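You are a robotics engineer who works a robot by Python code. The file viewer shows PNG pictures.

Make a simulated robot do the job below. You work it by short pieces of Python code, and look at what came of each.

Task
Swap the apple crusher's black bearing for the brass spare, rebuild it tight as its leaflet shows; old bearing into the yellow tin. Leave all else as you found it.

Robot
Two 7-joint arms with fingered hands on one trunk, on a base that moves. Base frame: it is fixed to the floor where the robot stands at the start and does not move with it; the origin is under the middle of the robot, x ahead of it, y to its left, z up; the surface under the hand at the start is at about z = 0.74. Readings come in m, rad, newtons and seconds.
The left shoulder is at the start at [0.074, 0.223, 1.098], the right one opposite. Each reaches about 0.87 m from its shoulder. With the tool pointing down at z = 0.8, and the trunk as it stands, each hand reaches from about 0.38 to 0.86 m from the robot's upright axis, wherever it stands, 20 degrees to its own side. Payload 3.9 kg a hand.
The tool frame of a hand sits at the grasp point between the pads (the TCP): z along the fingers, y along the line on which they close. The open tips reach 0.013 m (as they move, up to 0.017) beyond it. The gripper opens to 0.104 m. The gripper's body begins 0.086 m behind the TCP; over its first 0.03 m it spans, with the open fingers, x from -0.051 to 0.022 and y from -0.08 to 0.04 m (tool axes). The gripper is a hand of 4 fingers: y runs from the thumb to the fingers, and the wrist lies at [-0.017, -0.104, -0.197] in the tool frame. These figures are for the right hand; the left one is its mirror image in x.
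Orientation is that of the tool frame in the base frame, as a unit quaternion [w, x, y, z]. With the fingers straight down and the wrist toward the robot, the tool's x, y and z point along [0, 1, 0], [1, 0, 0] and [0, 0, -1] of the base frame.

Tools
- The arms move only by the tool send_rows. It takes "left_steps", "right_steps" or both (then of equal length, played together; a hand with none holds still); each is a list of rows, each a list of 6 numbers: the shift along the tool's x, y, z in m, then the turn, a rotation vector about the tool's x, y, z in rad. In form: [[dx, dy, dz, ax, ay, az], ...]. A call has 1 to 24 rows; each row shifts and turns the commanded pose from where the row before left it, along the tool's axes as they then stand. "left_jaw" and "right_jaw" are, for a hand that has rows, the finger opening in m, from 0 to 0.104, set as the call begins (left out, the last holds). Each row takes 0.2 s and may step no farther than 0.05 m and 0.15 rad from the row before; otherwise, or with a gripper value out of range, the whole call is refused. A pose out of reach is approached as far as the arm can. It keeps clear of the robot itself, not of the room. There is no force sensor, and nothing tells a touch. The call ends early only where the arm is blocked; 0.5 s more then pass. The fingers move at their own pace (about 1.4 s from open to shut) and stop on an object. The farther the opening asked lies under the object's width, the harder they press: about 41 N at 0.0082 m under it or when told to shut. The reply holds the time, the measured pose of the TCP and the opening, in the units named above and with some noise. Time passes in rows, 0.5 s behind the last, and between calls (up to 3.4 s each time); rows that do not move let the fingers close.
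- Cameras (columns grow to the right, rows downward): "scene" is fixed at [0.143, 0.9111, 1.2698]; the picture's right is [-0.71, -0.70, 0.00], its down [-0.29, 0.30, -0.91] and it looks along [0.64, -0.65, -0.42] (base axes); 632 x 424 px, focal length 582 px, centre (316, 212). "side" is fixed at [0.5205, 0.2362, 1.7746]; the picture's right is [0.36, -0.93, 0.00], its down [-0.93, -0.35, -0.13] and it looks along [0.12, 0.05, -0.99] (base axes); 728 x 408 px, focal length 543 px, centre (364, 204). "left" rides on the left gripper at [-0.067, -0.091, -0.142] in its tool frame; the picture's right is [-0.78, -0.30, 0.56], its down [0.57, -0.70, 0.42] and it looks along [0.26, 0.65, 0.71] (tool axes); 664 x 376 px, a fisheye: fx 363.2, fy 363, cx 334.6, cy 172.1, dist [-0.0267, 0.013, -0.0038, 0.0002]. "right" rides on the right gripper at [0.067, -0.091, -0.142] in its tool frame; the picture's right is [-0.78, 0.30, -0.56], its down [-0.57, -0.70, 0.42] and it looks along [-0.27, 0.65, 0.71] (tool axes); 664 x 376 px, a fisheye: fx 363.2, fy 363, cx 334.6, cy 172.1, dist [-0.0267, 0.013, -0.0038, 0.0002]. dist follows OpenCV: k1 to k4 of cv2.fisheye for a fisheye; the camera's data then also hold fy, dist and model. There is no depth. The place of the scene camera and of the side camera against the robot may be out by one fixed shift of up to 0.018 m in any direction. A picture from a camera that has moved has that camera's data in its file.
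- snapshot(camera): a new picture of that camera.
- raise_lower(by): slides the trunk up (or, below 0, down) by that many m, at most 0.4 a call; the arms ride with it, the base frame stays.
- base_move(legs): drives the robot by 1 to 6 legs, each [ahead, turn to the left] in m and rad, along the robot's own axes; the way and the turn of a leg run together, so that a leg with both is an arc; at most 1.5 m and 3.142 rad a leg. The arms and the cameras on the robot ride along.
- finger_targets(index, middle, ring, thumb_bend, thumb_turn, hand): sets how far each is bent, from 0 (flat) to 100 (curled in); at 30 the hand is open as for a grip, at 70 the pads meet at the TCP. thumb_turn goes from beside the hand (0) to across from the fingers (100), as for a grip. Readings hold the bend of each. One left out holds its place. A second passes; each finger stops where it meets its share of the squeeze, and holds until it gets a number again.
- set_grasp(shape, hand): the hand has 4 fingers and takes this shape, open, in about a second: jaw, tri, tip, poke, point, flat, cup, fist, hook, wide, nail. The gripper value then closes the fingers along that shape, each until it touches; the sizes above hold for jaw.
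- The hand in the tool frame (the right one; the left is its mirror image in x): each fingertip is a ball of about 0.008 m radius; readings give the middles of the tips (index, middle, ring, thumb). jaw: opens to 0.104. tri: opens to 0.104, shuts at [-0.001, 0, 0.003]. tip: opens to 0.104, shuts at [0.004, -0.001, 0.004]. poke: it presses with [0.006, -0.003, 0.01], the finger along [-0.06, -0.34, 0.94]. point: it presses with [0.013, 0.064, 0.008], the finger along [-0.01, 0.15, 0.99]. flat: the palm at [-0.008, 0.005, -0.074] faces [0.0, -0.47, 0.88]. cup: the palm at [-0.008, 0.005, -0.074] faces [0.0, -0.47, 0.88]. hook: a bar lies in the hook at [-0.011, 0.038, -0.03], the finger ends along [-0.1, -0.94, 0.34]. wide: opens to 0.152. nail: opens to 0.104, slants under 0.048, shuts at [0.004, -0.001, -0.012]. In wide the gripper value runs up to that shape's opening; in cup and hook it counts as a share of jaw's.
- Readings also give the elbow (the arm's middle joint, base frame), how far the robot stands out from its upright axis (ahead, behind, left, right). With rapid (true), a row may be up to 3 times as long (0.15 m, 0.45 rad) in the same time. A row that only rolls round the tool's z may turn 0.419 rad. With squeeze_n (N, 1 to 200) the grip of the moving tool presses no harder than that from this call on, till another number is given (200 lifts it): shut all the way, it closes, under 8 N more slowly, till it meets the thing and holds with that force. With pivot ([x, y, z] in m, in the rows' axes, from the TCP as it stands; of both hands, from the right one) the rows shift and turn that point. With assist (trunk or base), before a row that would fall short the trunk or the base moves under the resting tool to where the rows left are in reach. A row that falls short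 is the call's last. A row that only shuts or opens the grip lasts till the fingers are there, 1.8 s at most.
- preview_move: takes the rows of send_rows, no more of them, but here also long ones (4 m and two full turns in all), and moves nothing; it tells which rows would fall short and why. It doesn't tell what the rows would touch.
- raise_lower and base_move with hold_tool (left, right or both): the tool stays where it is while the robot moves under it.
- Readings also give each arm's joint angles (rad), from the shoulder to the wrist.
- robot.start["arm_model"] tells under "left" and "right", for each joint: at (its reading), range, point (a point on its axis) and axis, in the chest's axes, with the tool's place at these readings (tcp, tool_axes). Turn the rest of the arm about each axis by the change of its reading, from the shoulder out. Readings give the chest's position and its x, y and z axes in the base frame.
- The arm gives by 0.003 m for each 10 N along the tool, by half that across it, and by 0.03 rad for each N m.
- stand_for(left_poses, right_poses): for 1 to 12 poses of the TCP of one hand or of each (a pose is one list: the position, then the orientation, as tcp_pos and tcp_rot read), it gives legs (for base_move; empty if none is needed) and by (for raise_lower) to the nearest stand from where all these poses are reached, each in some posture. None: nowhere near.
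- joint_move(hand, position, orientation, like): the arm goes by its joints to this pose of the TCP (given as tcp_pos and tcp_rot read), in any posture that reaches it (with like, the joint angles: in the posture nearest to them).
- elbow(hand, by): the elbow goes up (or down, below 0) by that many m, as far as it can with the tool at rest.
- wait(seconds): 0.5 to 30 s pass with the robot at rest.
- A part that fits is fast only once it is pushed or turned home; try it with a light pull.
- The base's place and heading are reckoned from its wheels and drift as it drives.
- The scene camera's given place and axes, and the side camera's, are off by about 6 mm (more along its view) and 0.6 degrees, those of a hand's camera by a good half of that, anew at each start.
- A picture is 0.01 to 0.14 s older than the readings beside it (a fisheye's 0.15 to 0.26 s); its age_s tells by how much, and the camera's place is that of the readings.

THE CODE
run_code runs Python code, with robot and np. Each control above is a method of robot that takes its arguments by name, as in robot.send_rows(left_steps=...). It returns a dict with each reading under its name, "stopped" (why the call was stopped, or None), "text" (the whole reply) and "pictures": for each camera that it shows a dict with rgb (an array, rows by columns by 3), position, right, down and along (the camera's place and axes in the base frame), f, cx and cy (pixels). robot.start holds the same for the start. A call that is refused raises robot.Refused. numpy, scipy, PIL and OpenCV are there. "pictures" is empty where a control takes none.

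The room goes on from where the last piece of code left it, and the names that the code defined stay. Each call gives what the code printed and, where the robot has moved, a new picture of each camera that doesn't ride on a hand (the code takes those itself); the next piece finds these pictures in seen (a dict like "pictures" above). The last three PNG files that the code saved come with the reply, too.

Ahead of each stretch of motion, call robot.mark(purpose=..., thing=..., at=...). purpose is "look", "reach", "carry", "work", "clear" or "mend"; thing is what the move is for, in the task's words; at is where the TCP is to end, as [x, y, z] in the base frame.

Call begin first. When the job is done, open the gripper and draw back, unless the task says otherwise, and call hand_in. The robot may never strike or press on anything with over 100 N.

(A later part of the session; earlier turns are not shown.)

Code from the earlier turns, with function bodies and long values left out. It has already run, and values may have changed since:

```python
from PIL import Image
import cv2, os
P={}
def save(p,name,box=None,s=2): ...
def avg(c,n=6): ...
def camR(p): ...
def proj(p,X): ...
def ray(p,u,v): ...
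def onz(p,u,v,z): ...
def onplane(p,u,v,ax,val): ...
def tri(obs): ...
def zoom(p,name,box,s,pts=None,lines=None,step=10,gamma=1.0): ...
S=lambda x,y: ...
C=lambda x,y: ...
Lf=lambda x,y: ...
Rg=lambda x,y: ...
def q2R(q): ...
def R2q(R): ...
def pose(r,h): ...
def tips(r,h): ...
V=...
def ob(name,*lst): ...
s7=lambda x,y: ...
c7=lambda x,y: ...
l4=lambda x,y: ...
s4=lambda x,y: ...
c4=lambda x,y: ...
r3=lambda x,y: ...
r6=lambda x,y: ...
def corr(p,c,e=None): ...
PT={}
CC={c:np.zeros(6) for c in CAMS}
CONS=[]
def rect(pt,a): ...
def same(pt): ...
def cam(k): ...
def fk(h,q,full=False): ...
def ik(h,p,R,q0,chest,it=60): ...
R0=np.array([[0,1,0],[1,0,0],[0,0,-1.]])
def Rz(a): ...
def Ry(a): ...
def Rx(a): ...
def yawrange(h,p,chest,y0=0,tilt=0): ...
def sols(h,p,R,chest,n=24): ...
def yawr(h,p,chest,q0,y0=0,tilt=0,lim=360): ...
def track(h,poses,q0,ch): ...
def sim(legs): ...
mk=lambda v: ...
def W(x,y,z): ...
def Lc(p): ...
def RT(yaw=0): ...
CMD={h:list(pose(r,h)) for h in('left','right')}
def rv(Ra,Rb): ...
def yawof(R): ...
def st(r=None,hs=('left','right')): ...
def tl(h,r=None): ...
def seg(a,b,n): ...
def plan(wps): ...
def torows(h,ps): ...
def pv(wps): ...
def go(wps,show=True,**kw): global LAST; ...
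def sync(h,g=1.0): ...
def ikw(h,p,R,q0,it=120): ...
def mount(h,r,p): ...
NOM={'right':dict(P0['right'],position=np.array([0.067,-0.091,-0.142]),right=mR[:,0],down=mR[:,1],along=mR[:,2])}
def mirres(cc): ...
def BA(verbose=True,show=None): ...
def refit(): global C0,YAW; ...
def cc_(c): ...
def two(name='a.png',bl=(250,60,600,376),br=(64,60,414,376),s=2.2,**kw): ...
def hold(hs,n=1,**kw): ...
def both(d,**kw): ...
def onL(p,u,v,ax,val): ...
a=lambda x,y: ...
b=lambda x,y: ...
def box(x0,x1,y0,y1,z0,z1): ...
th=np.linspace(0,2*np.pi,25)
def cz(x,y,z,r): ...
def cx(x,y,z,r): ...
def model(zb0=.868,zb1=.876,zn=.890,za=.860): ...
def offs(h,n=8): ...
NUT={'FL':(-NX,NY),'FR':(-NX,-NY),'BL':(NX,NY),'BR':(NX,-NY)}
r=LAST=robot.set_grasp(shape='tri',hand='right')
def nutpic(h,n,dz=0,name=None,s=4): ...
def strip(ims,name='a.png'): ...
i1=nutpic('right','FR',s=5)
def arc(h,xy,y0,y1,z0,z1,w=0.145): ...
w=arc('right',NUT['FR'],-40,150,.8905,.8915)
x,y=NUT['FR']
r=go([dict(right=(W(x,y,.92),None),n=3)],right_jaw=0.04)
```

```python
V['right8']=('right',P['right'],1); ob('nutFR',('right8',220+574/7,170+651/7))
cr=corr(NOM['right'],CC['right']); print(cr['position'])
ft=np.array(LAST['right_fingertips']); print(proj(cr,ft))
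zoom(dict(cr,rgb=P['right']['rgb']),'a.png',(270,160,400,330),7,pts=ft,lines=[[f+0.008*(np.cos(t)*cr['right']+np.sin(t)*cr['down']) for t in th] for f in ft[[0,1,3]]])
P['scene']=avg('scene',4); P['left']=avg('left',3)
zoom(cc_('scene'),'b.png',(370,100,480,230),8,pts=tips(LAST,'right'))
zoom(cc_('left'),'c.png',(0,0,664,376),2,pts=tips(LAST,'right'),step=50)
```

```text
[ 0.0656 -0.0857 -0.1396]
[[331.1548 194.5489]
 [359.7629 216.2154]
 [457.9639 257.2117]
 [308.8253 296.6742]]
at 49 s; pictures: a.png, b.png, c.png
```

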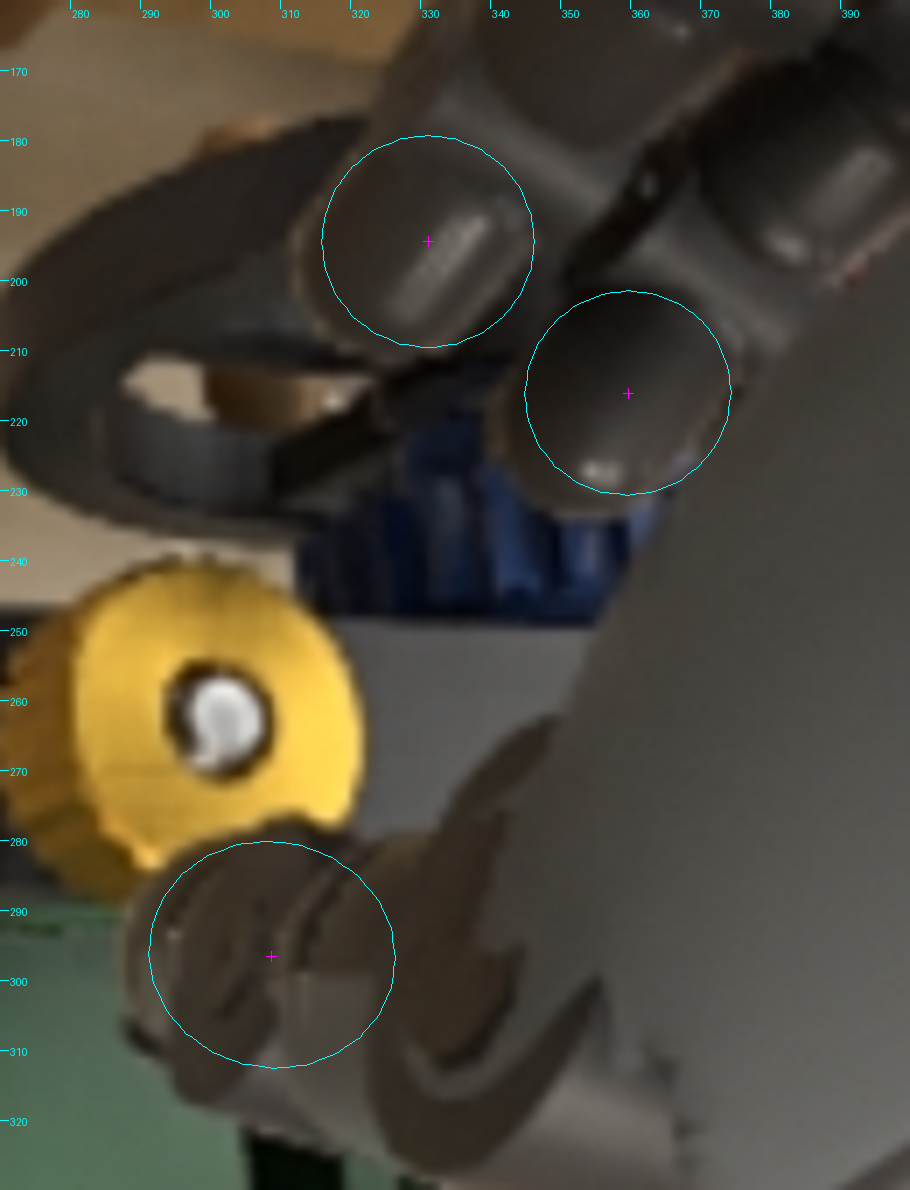

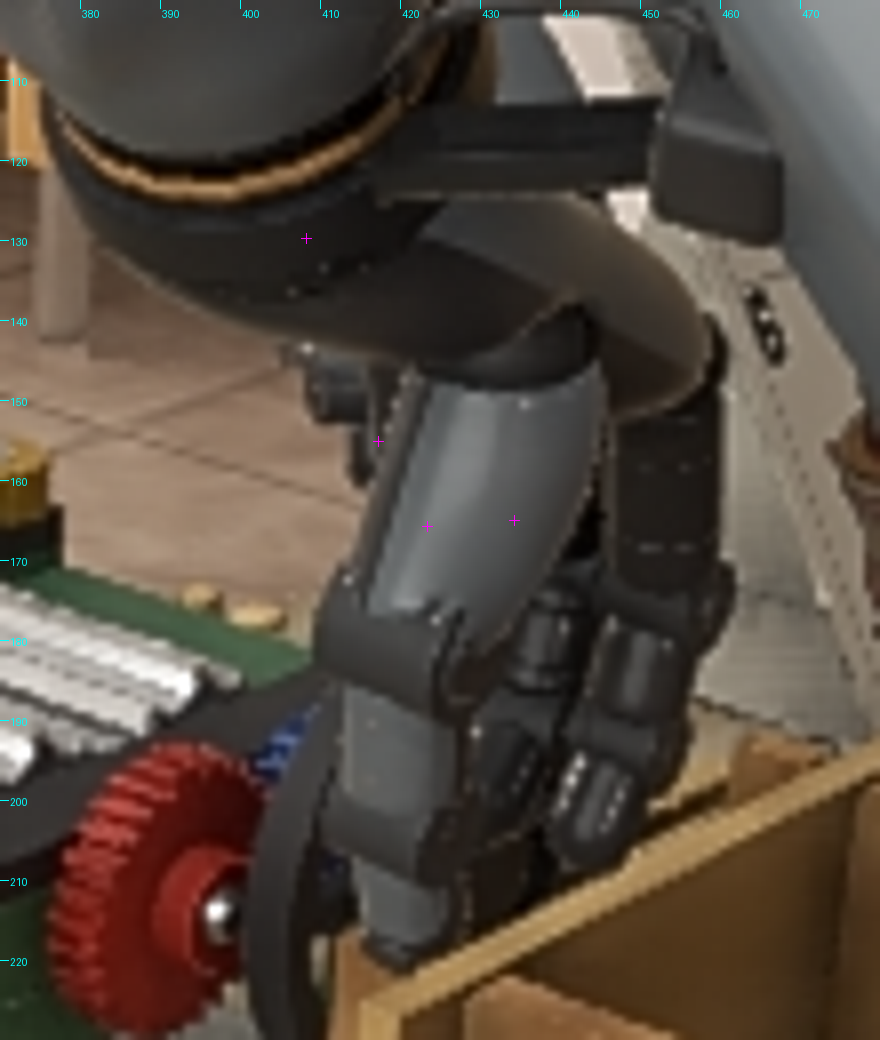

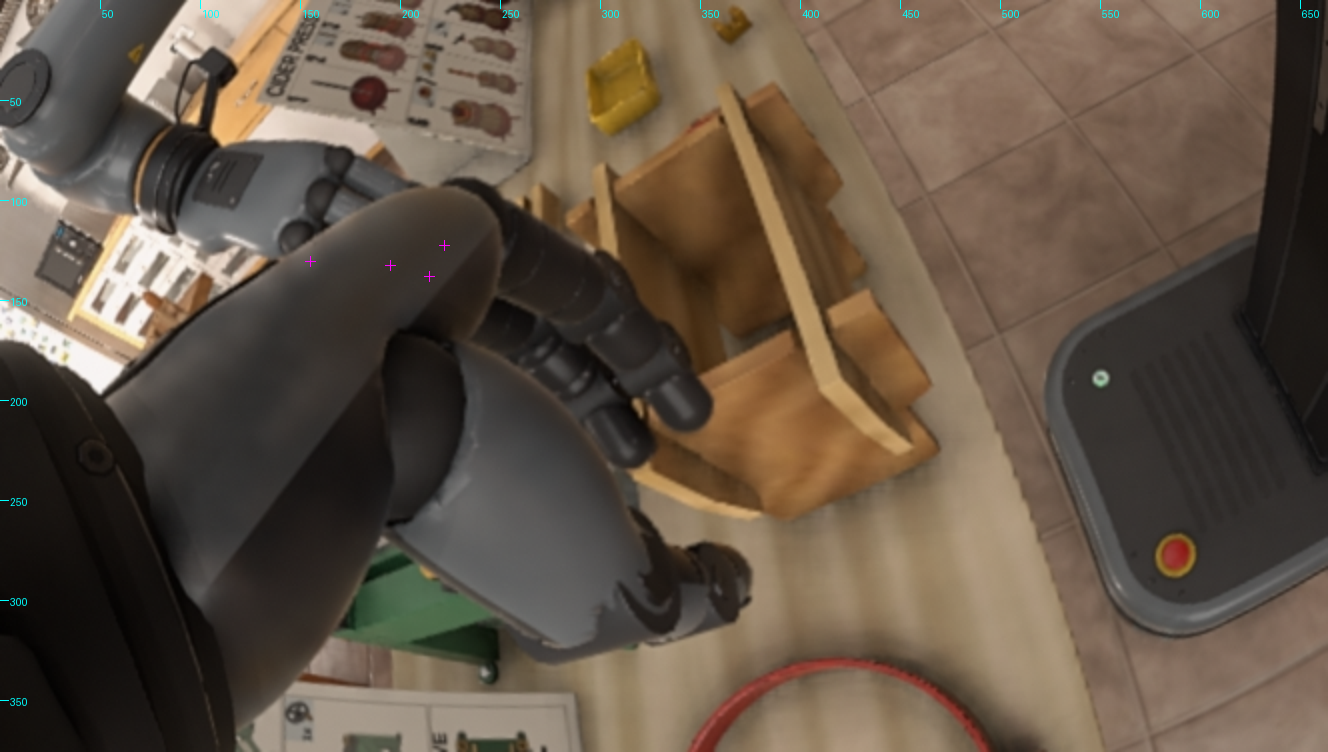

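```python
robot.mark(purpose='reach',thing='front right nut',at=[float(x) for x in W(*NUT['FR'],.888)])
r=go([dict(right=(W(x,y,.905),RT(90))),dict(right=(W(x,y,.884),None),v=.005)]); print(r['right_fingertips'],tl('right'))
P['right']=avg('right',3); zoom(cc_('right'),'a.png',(240,160,400,320),7,lines=[cz(*NUT['FR'],z,.0135) for z in(.876,.889)],step=10)
```

```text
t=51.7 right L=[-0.0641 -0.0841  0.8924] yaw=90.1 err(mm,L)=[0.2 2.2 8.4] rot(deg)=[ 0.6 -0.1  0.1] op=0.0405 bend=[57.0, 56.0, 95.0, 54.0, 100.0] q=[ 0.68  0.81 -0.88  1.75  1.49 -1.07 -0.8 ]
[[0.0093, 0.0259, 0.0026], [-0.011, 0.0266, 0.003], [-0.0297, -0.0069, -0.054], [0.0004, -0.0284, 0.0031]] [[-0.0735 -0.0582  0.89  ]
 [-0.0532 -0.0575  0.8897]
 [-0.0345 -0.0915  0.9464]
 [-0.0645 -0.1125  0.889 ]]
at 52 s; pictures: scene, side, a.png
```

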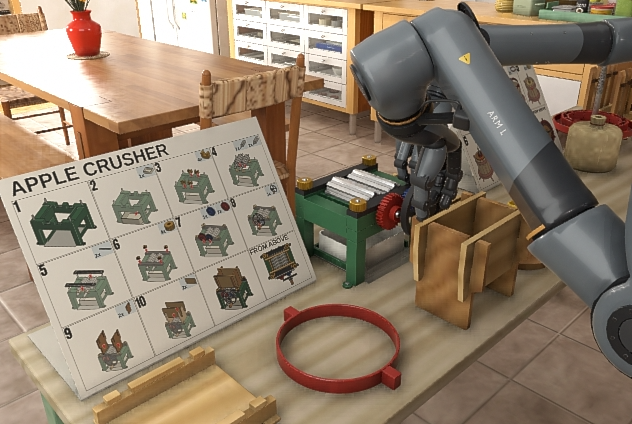

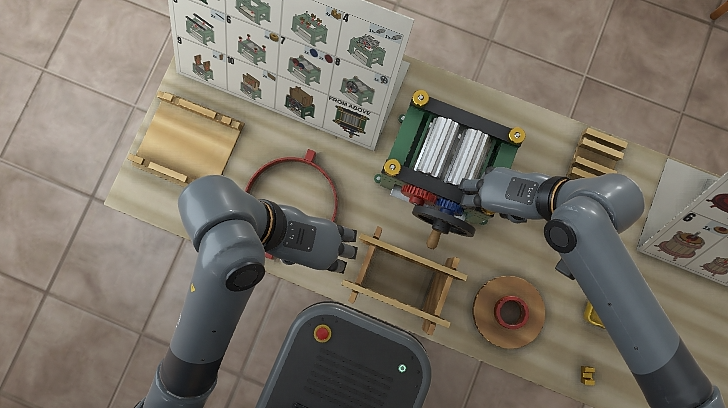

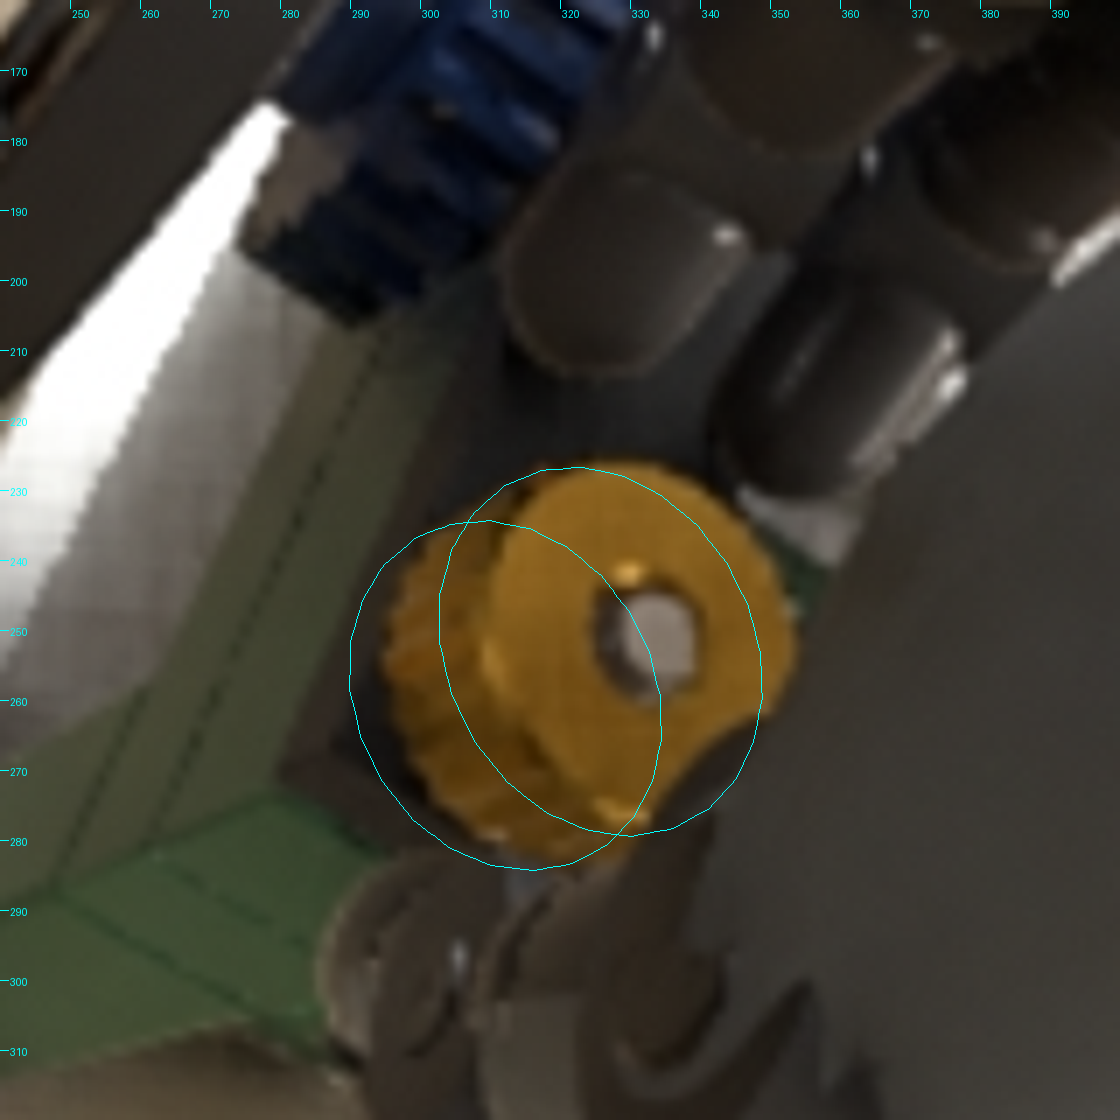

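```python
CONS.append(lambda pt:(pt['nutFR'][2]-0.8955)/0.00005)
BA(False); refit(); BA(show=['nutFL','nutBR','sFL','hubW','plateL','rack0L','rack7R','leafT','leafR','handle'])
NX,NY=Lc(PT['nutBL'])[:2]; NUT={'FL':(-NX,NY),'FR':(-NX,-NY),'BL':(NX,NY),'BR':(NX,-NY)}; x,y=NUT['FR']
ZB=.8815; ZN=.8945
def nutpic(h,n,dz=0,name=None,s=4):
    P[h]=avg(h,2); bx=(240,160,400,320) if h=='right' else (269,160,429,320); sx=np.sign(NUT[n][0])
    return zoom(cc_(h),name,bx,s,lines=[cz(*NUT[n],z+dz,.0135) for z in(ZB,ZN)]+box(sx*NX-.012,sx*NX+.012,-.0985,.0985,ZB,ZB)[:1],step=20)
robot.mark(purpose='work',thing='front right nut',at=[float(v) for v in W(x,y,.895)])
r=go([dict(right=(W(x,y,.8948),None),n=2)])
r=hold(['right'],right_jaw=0.0,squeeze_n=30); print(r['right_fingertips'])
i1=nutpic('right','FR')
r=go(arc('right',NUT['FR'],90,140,.8948,.895,w=.1)); print(r['right_fingertips'])
strip([i1,nutpic('right','FR')])
```

```text
C0 [0.7608 0.189  0.    ] YAW -1.1206372499137651
cost 79.2766135536283 e [-0.0005  0.0058  0.0017] mir [ 0.6  0.8  0.5  0.9  0.5  0.1 -0.6 -0.7]
side [-0.0163 -0.0027 -0.0016 -0.0004 -0.0052  0.0005]
scene [-0.0089 -0.002  -0.0311 -0.0075 -0.0109  0.0007]
left [-0.0021 -0.002  -0.0005 -0.0029 -0.0065 -0.0021]
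right [ 0.0041 -0.0034  0.0013 -0.0084 -0.0001 -0.0016]
[('rack0L', 'scene0', array([1.8, 0.1])), ('lugF', 'left1', array([2.9, 0.9])), ('hubD', 'right2', array([-0.1, -1.3]))]
nutFL [0.6981 0.2766 0.8954] [-0.0644  0.0864  0.8954]
nutBR [0.8236 0.1012 0.8955] [ 0.0644 -0.0865  0.8955]
sFL [0.6974 0.2558 0.9922] [-0.0648  0.0655  0.9922]
hubW [0.632  0.1645 0.8653] [-0.1283 -0.027   0.8653]
plateL [0.6782 0.2652 0.7424] [-0.0841  0.0746  0.7424]
rack0L [ 0.72   -0.0368  0.7712] [-0.0364 -0.2265  0.7712]
rack7R [ 0.9203 -0.1189  0.7712] [ 0.1654 -0.3047  0.7712]
leafT [0.8972 0.3216 1.0077] [0.1337 0.1352 1.0077]
leafR [0.7472 0.3254 0.746 ] [-0.0163  0.1361  0.746 ]
handle [0.6043 0.1649 0.8163] [-0.156  -0.0272  0.8163]
t=52.6 right L=[-0.0648 -0.0868  0.8951] yaw=90.0 err(mm,L)=[-0.3 -0.5  0.3] rot(deg)=[-0.1  0.  -0. ] op=0.041 bend=[52.0, 53.0, 95.0, 53.0, 100.0] q=[ 0.68  0.82 -0.88  1.76  1.48 -1.08 -0.79]
t=54.1 right L=[-0.0649 -0.0866  0.8952] yaw=90.1 err(mm,L)=[-0.4 -0.3  0.4] rot(deg)=[-0.1  0.1  0.1] op=0.0193 bend=[65.0, 64.0, 96.0, 61.0, 100.0] q=[ 0.68  0.82 -0.88  1.76  1.48 -1.08 -0.79]
[[0.0077, 0.0147, 0.0038], [-0.011, 0.0166, 0.0043], [-0.03, -0.0072, -0.0552], [-0.0003, -0.0189, 0.0031]]
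t=56.3 right L=[-0.0638 -0.088   0.8945] yaw=139.8 err(mm,L)=[ 0.6 -1.7 -0.5] rot(deg)=[ 0.2  0.1 -0.2] op=0.0158 bend=[66.0, 64.0, 100.0, 62.0, 100.0] q=[ 0.93  0.6  -0.97  1.36  1.74 -1.58 -1.64]
[[0.0084, 0.0137, 0.0034], [-0.0107, 0.0159, 0.0025], [-0.0299, -0.0052, -0.0643], [0.0009, -0.0165, 0.0013]]
at 56 s; pictures: scene, side, a.png
```

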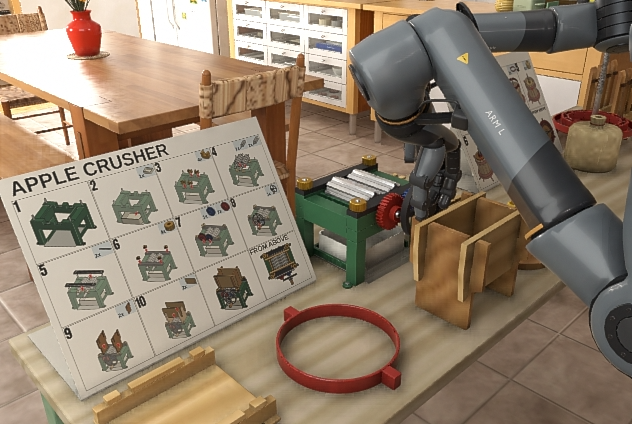

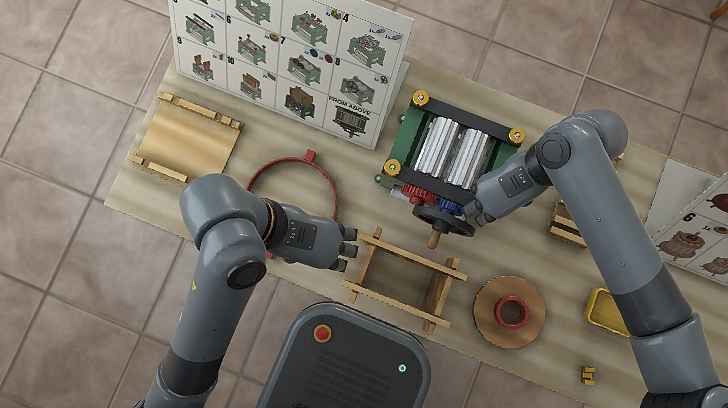

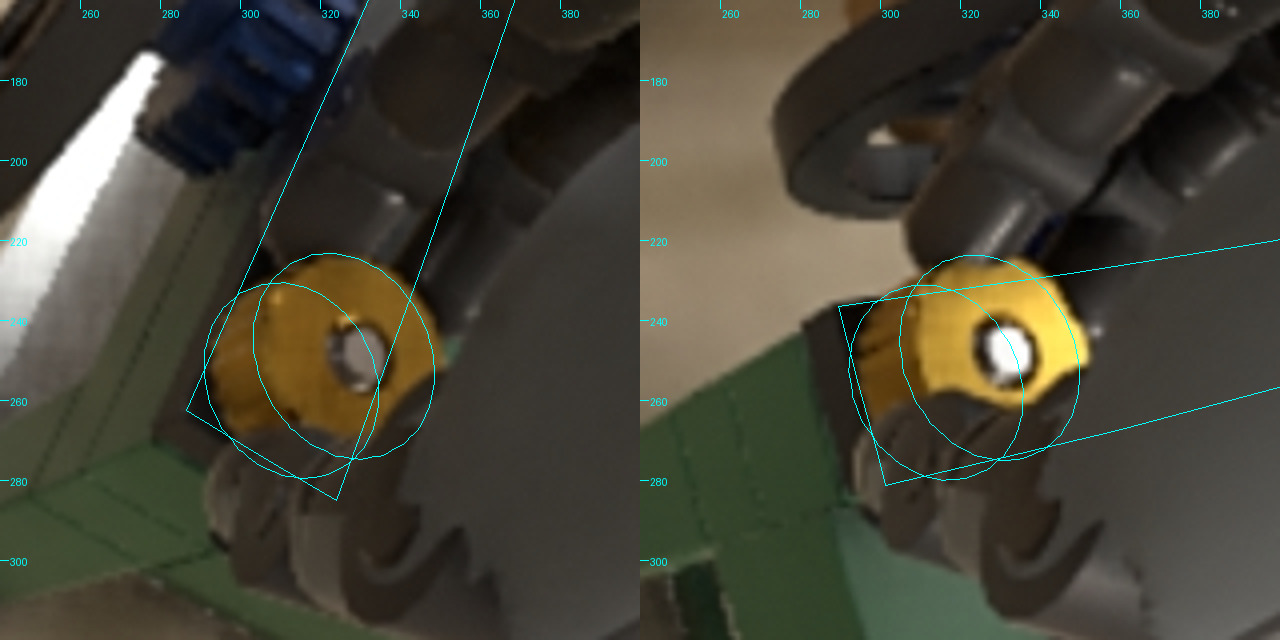

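```python
def intool(h,u,v,zt): 
    c=corr(NOM[h],CC[h]); return onz(c,u,v,zt)
for nm,u,v,zt,yaw in [('open-40',326.7,241.5,.8906-.8955,-40),('shut-40',240+447/5,160+408/5,.8915-.8955,-40),('open150',302,263,.920-.8955,150),('shut90',240+360/4,160+358/4,-.0003,90),('shut140',240+(1008-640)/4,160+352/4,-.001,140)]:
    t=intool('right',u,v,zt); print(nm,t*1000,'local',(Rz(yaw)@R0@t*1000)[:2])
zoom(P['right'],'a.png',(280,205,370,295),12,gamma=.7)
```

```text
open-40 [ 2.98  -0.558 -4.9  ] local [1.4881 2.6415]
shut-40 [ 1.2139  0.7901 -4.    ] local [1.3855 0.422 ]
open150 [-0.9727 -2.9053 24.5   ] local [ 3.0024 -0.6102]
shut90 [-2.3026 -0.623  -0.3   ] local [ 2.3026 -0.623 ]
shut140 [-2.7161  0.3213 -1.    ] local [1.4997 2.2872]
at 56 s; pictures: a.png
```

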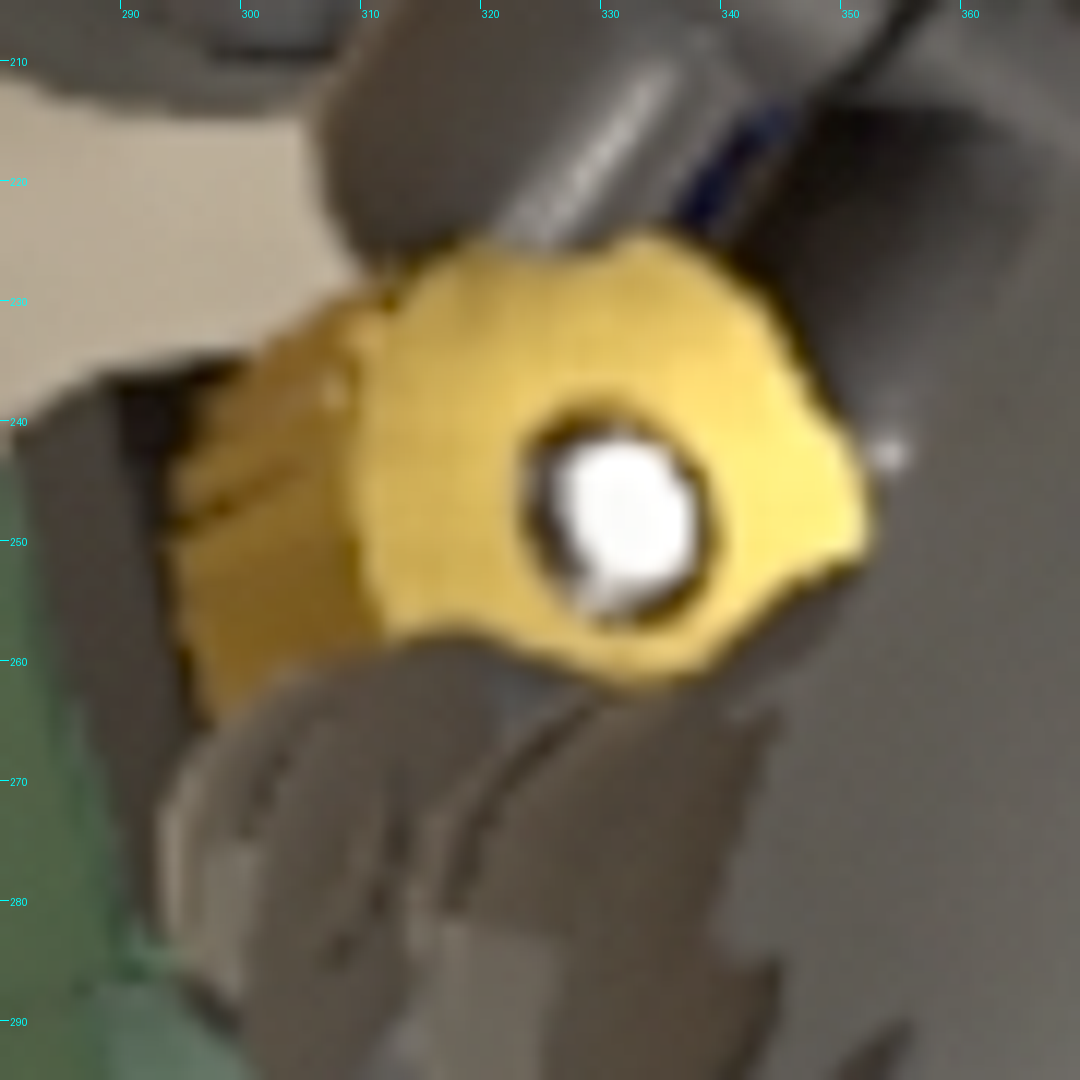

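```python
AX={'FR':np.array(NUT['FR'])+[.002,.0008]}
w=arc('right',AX['FR'],140,200,.895,.8953,w=.12); pv(w)
r=go(w,right_jaw=0.015); print(r['right_fingertips'])
P['right']=avg('right',3); zoom(P['right'],'a.png',(270,195,380,305),10,gamma=.7)
```

```text
9 every row is in reach
right fingertips at the last pose, as now bent (base frame): [[0.686, 0.093, 0.892], [0.678, 0.11, 0.892], [0.692, 0.135, 0.959], [0.713, 0.109, 0.893]]
t=58.6 right L=[-0.061  -0.089   0.8947] yaw=-160.1 err(mm,L)=[ 1.4 -3.5 -0.6] rot(deg)=[ 0.   0.3 -0.1] op=0.0178 bend=[65.0, 64.0, 100.0, 62.0, 100.0] q=[ 1.23  0.4  -1.38  1.16  1.75 -1.84 -2.5 ]
[[0.0078, 0.0153, 0.0035], [-0.0108, 0.0163, 0.0039], [-0.0299, -0.0052, -0.0643], [-0.0004, -0.0178, 0.0031]]
at 59 s; pictures: scene, side, a.png
```

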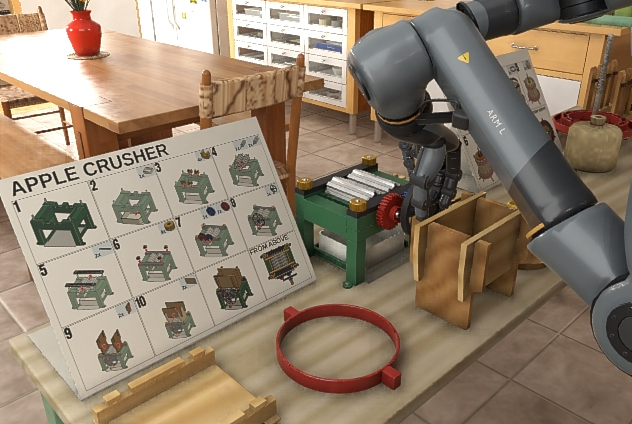

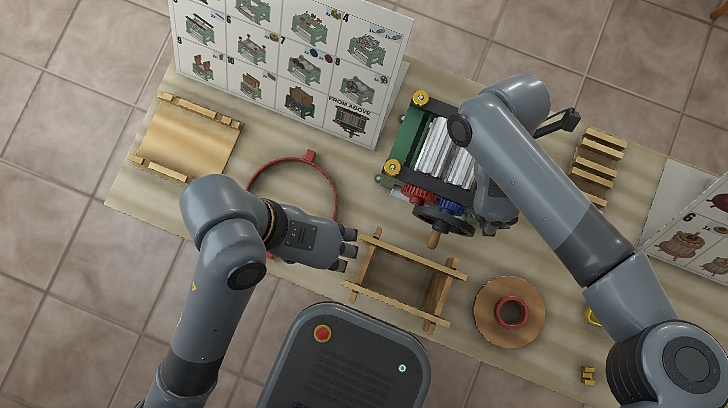

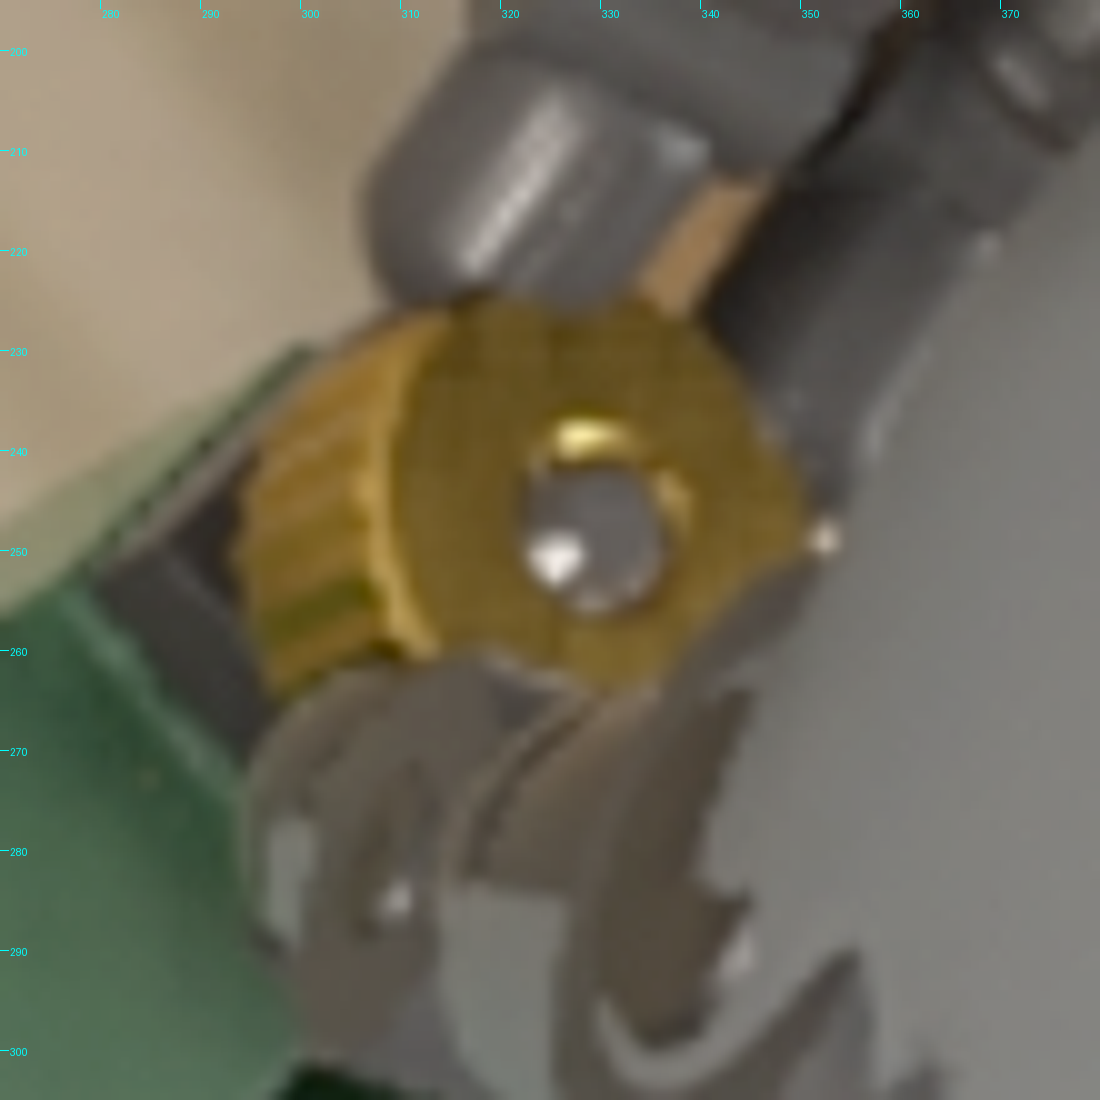

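```python
AX['FR']=np.array([-.0623,-.0862])
GC={'right':np.array([-.0015,0,0]),'left':np.array([.0015,0,0])}
def np_(h,n,yaw,z):
    R=RT(yaw); return (W(*AX[n],z)-R@GC[h],R)
def turn(h,n,y0,y1,z0,z1,w=0.145,**kw):
    k=int(np.ceil(abs(np.radians(y1-y0))/w-1e-6))
    return go([dict({h:np_(h,n,y0+(y1-y0)*i/k,z0+(z1-z0)*i/k)},w=w+.004) for i in range(1,k+1)],**kw)
def back(h,n,y0,y1,z0,z1,op=0.04,**kw):
    k=int(np.ceil(abs(np.radians(y1-y0))/0.36-1e-6)); c=W(*AX[n],max(z0,z1)+.002)
    w=[dict({h:(CMD[h][0],None)},n=2),dict({h:(c,None)},n=1)]+[dict({h:(c,RT(y0+(y1-y0)*i/k))},w=.41) for i in range(1,k+1)]+[dict({h:np_(h,n,y1,z1)},n=1)]
    return go(w,**{h+'_jaw':op},**kw)
_tr=torows
def torows(h,ps):
    rows=_tr(h,ps)
    for r_ in rows:
        if abs(r_[5])>0.15: r_[:5]=[0.0]*5
    return rows
def npic(h,s=6,gamma=.75):
    P[h]=avg(h,2); return zoom(P[h],None,(280,200,365,295) if h=='right' else (304,200,389,295),s,gamma=gamma)
r=back('right','FR',200,-45,.8953,.8953); i1=npic('right')
r=hold(['right'],right_jaw=0.015); print(r['right_fingertips']); i2=npic('right')
r=turn('right','FR',-45,153,.8953,.8963); print(r['right_fingertips']); strip([i1,i2,npic('right')])
```

```text
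t=63.3 right L=[-0.061  -0.086   0.8947] yaw=-44.8 err(mm,L)=[ 0.3 -0.9 -0.6] rot(deg)=[-0.   0.1  0.2] op=0.0401 bend=[55.0, 55.0, 95.0, 54.0, 100.0] q=[ 0.54  0.41 -1.03  1.77  0.05 -1.86  1.83]
t=64.4 right L=[-0.0621 -0.0839  0.8942] yaw=-44.7 err(mm,L)=[-0.9  1.2 -1.1] rot(deg)=[0.1 0.1 0.3] op=0.0194 bend=[65.0, 64.0, 98.0, 62.0, 100.0] q=[ 0.54  0.41 -1.03  1.77  0.04 -1.86  1.83]
[[0.0073, 0.0165, 0.0036], [-0.0119, 0.0167, 0.0035], [-0.0297, -0.007, -0.0591], [-0.0018, -0.0173, 0.0019]]
t=69.7 right L=[-0.063  -0.088   0.8951] yaw=152.9 err(mm,L)=[-0.  -0.4 -1.2] rot(deg)=[-0.1  0.1 -0.1] op=0.0187 bend=[64.0, 64.0, 100.0, 63.0, 100.0] q=[ 1.12  0.59 -1.22  1.27  1.92 -1.57 -1.87]
[[0.0073, 0.0165, 0.0036], [-0.0109, 0.0156, 0.0034], [-0.0298, -0.0047, -0.0649], [0.0003, -0.0168, 0.0014]]
at 70 s; pictures: scene, side, a.png
```

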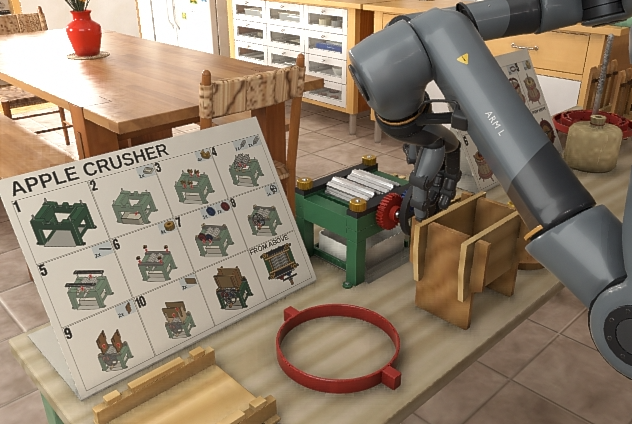

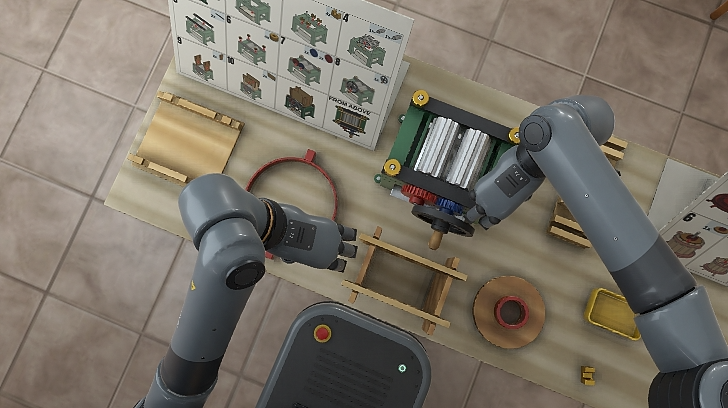

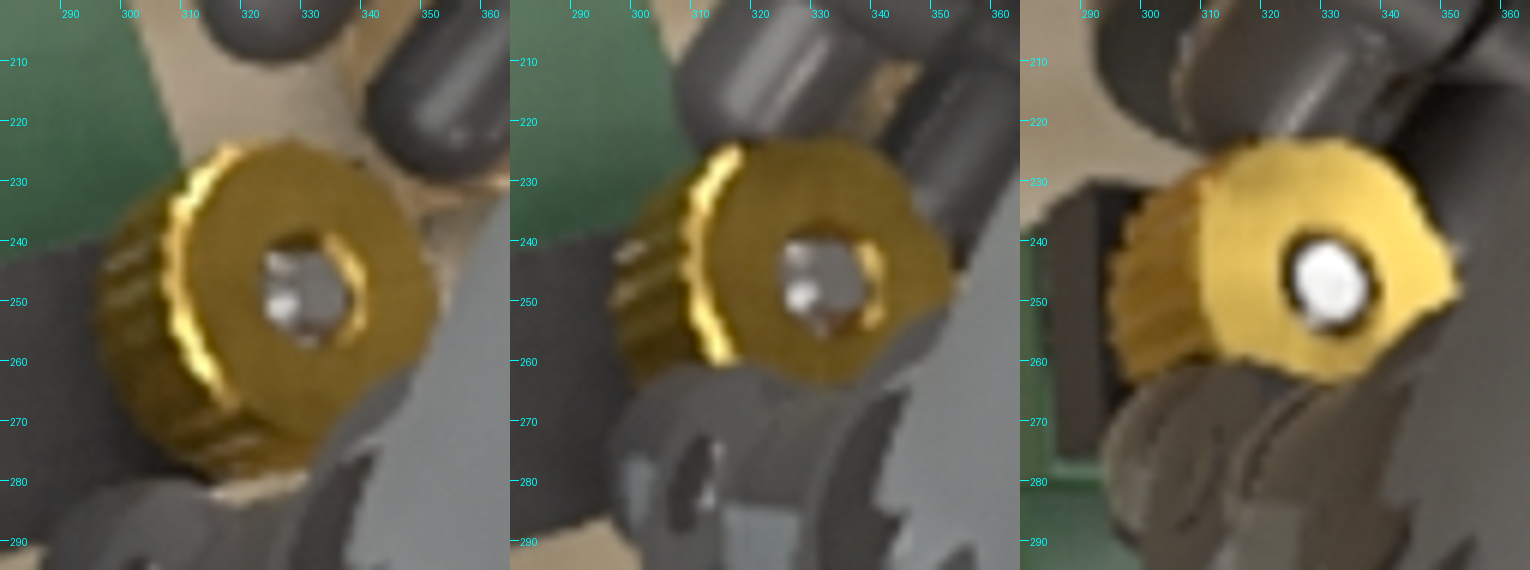

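```python
iA=i1
r=back('right','FR',153,-45,.8963,.8953); PA=avg('right',4); iB=npic('right')
r=hold(['right'],right_jaw=0.014,show=False)
r=turn('right','FR',-45,153,.8953,.8963); print(r['right_fingertips']); iC=npic('right')
strip([iA,iB,iC])
```

```text
t=74.1 right L=[-0.0609 -0.0854  0.8951] yaw=-45.1 err(mm,L)=[ 0.4 -0.3 -0.2] rot(deg)=[ 0.  -0.1 -0.1] op=0.0402 bend=[55.0, 55.0, 95.0, 54.0, 100.0] q=[ 0.52  0.39 -1.01  1.76  0.01 -1.86  1.81]
t=80.6 right L=[-0.0628 -0.0905  0.8941] yaw=152.8 err(mm,L)=[ 0.2 -3.  -2.2] rot(deg)=[-0.2  0.  -0.2] op=0.0199 bend=[65.0, 64.0, 100.0, 61.0, 100.0] q=[ 1.11  0.59 -1.2   1.26  1.9  -1.58 -1.86]
[[0.0078, 0.0163, 0.0036], [-0.0116, 0.018, 0.0027], [-0.0297, -0.0038, -0.0645], [0.0005, -0.0164, 0.002]]
at 81 s; pictures: scene, side, a.png
```

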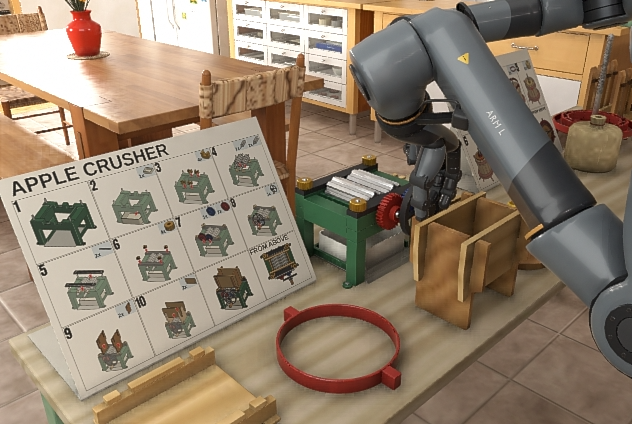

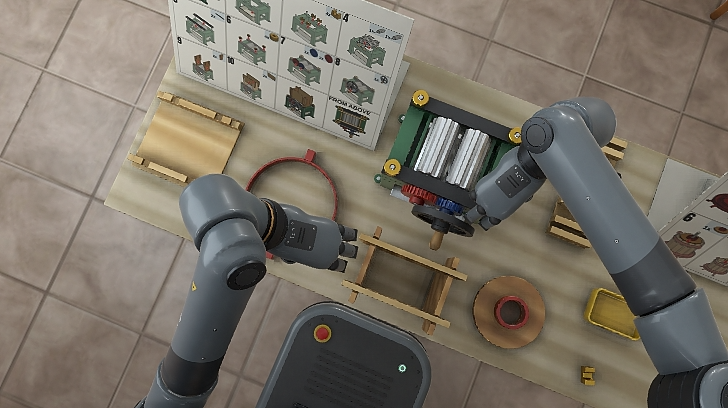

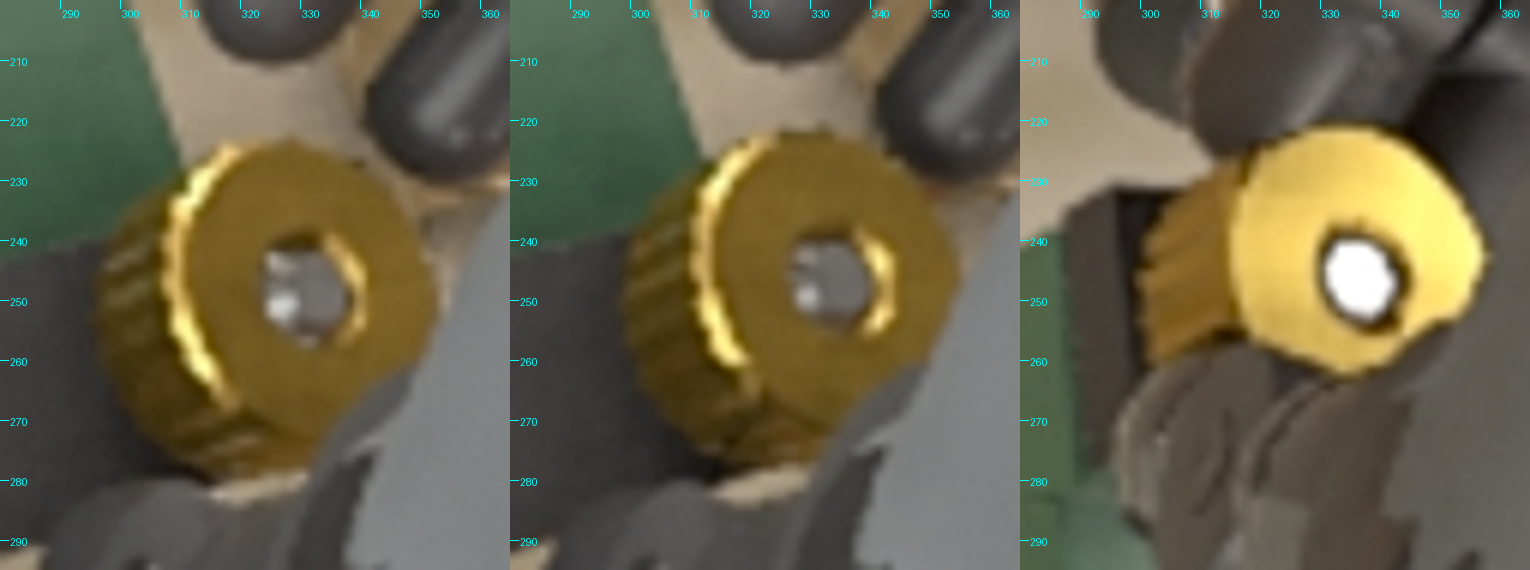

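```python
r=back('right','FR',153,-45,.898,.8958,op=.036); PB=avg('right',4)
def shift(a,b,bx):
    g=lambda p:cv2.GaussianBlur(cv2.cvtColor(p['rgb'],cv2.COLOR_RGB2GRAY).astype(np.float32),(0,0),0.8)
    A=g(a)[bx[1]:bx[3],bx[0]:bx[2]]; B=g(b)
    w=np.float32([[1,0,bx[0]],[0,1,bx[1]]])
    c,w=cv2.findTransformECC(A,B,w,cv2.MOTION_TRANSLATION,(3,100,1e-6),None,1)
    return (w[:,2]-bx[:2]).round(2),round(c,3)
for nm,bx in dict(frame=(225,195,305,245),gear=(200,280,270,330),nutleft=(292,228,325,275),hole=(322,235,347,258)).items(): print(nm,shift(PA,PB,bx))
strip([zoom(PA,None,(230,180,370,320),5.5,gamma=.7),zoom(PB,None,(230,180,370,320),5.5,gamma=.7)])
```

```text
t=84.7 right L=[-0.0607 -0.0851  0.8929] yaw=-44.7 err(mm,L)=[ 0.6  0.  -2.9] rot(deg)=[0.1 0.1 0.3] op=0.0359 bend=[56.0, 56.0, 95.0, 56.0, 100.0] q=[ 0.5   0.37 -0.99  1.76 -0.01 -1.86  1.78]
frame (array([-0.35,  0.87]), 0.996)
gear (array([-1.05,  1.24]), 0.978)
nutleft (array([0.61, 1.27]), 0.955)
hole (array([0.79, 1.15]), 0.892)
at 85 s; pictures: scene, side, a.png
```

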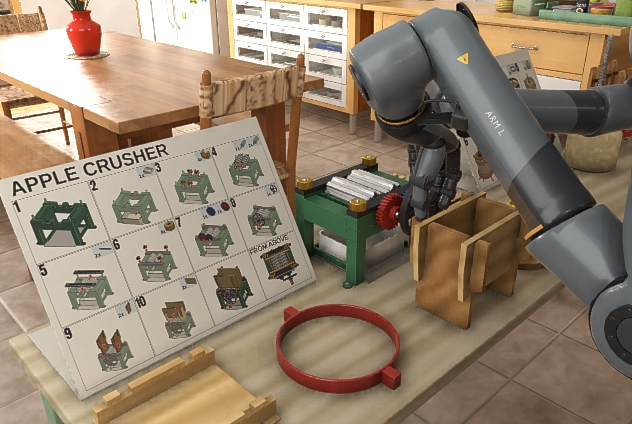

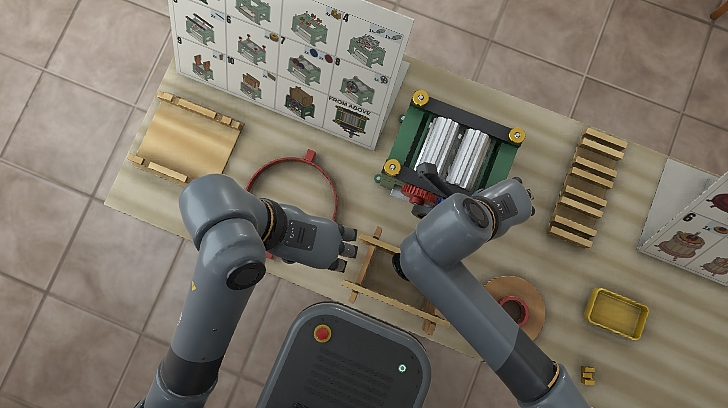

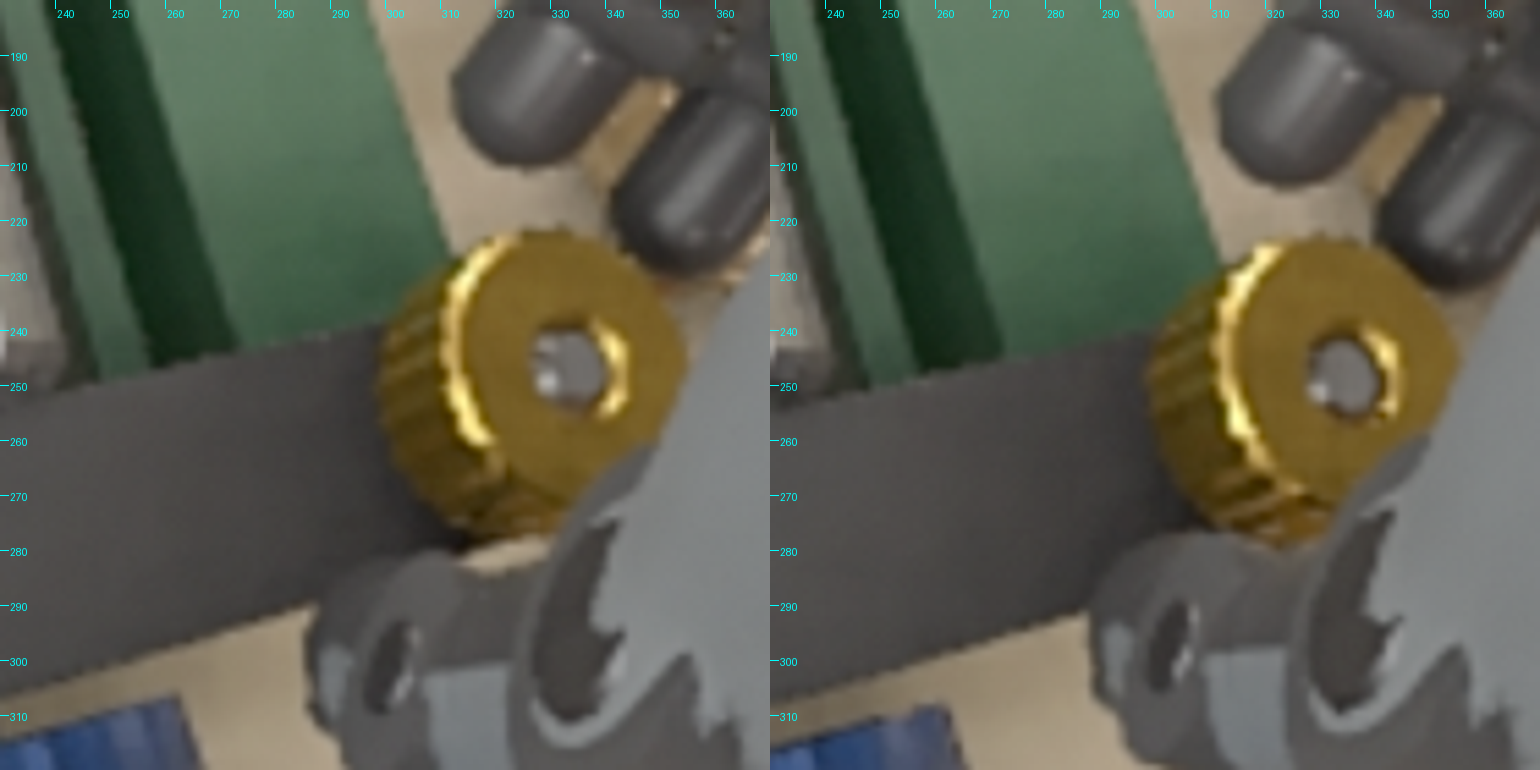

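```python
print(PA['position'],PB['position'])
r=hold(['right'],right_jaw=0.015,show=False)
r=turn('right','FR',-45,140,.8958,.8968); print(r['right_fingertips']); PC=avg('right',3)
r=go([dict(right=np_('right','FR',140,.901),n=2)]); print(r['right_fingertips']); PD=avg('right',3)
for nm,bx in dict(frame=(240,230,295,300),nutleft=(298,228,325,258),hole=(322,235,347,258)).items(): print(nm,shift(PC,PD,bx))
strip([zoom(PC,None,(230,180,370,320),5.5,gamma=.7),zoom(PD,None,(230,180,370,320),5.5,gamma=.7)])
```

```text
[0.6808 0.2167 1.0374] [0.6824 0.2166 1.0373]
t=91.3 right L=[-0.0643 -0.0889  0.8938] yaw=139.9 err(mm,L)=[-1.  -1.5 -3. ] rot(deg)=[ 0.2  0.2 -0.1] op=0.0189 bend=[66.0, 63.0, 100.0, 62.0, 100.0] q=[ 1.05  0.65 -1.15  1.35  1.89 -1.47 -1.68]
[[0.0076, 0.0148, 0.002], [-0.0107, 0.0172, 0.0031], [-0.0299, -0.0033, -0.0635], [0.0006, -0.0169, 0.0013]]
t=92.2 right L=[-0.0635 -0.0884  0.8947] yaw=139.9 err(mm,L)=[-0.3 -1.  -6.3] rot(deg)=[ 0.1  0.3 -0.1] op=0.0173 bend=[65.0, 63.0, 100.0, 63.0, 100.0] q=[ 1.06  0.66 -1.17  1.35  1.91 -1.46 -1.68]
[[0.0082, 0.0145, 0.0045], [-0.0104, 0.0171, 0.0034], [-0.0299, -0.0033, -0.0635], [0.0002, -0.0172, 0.0022]]
frame (array([ 0.2 , -0.27]), 0.997)
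nutleft (array([-0.39,  0.19]), 0.995)
hole (array([-0.63,  0.09]), 0.986)
at 92 s; pictures: scene, side, a.png
```

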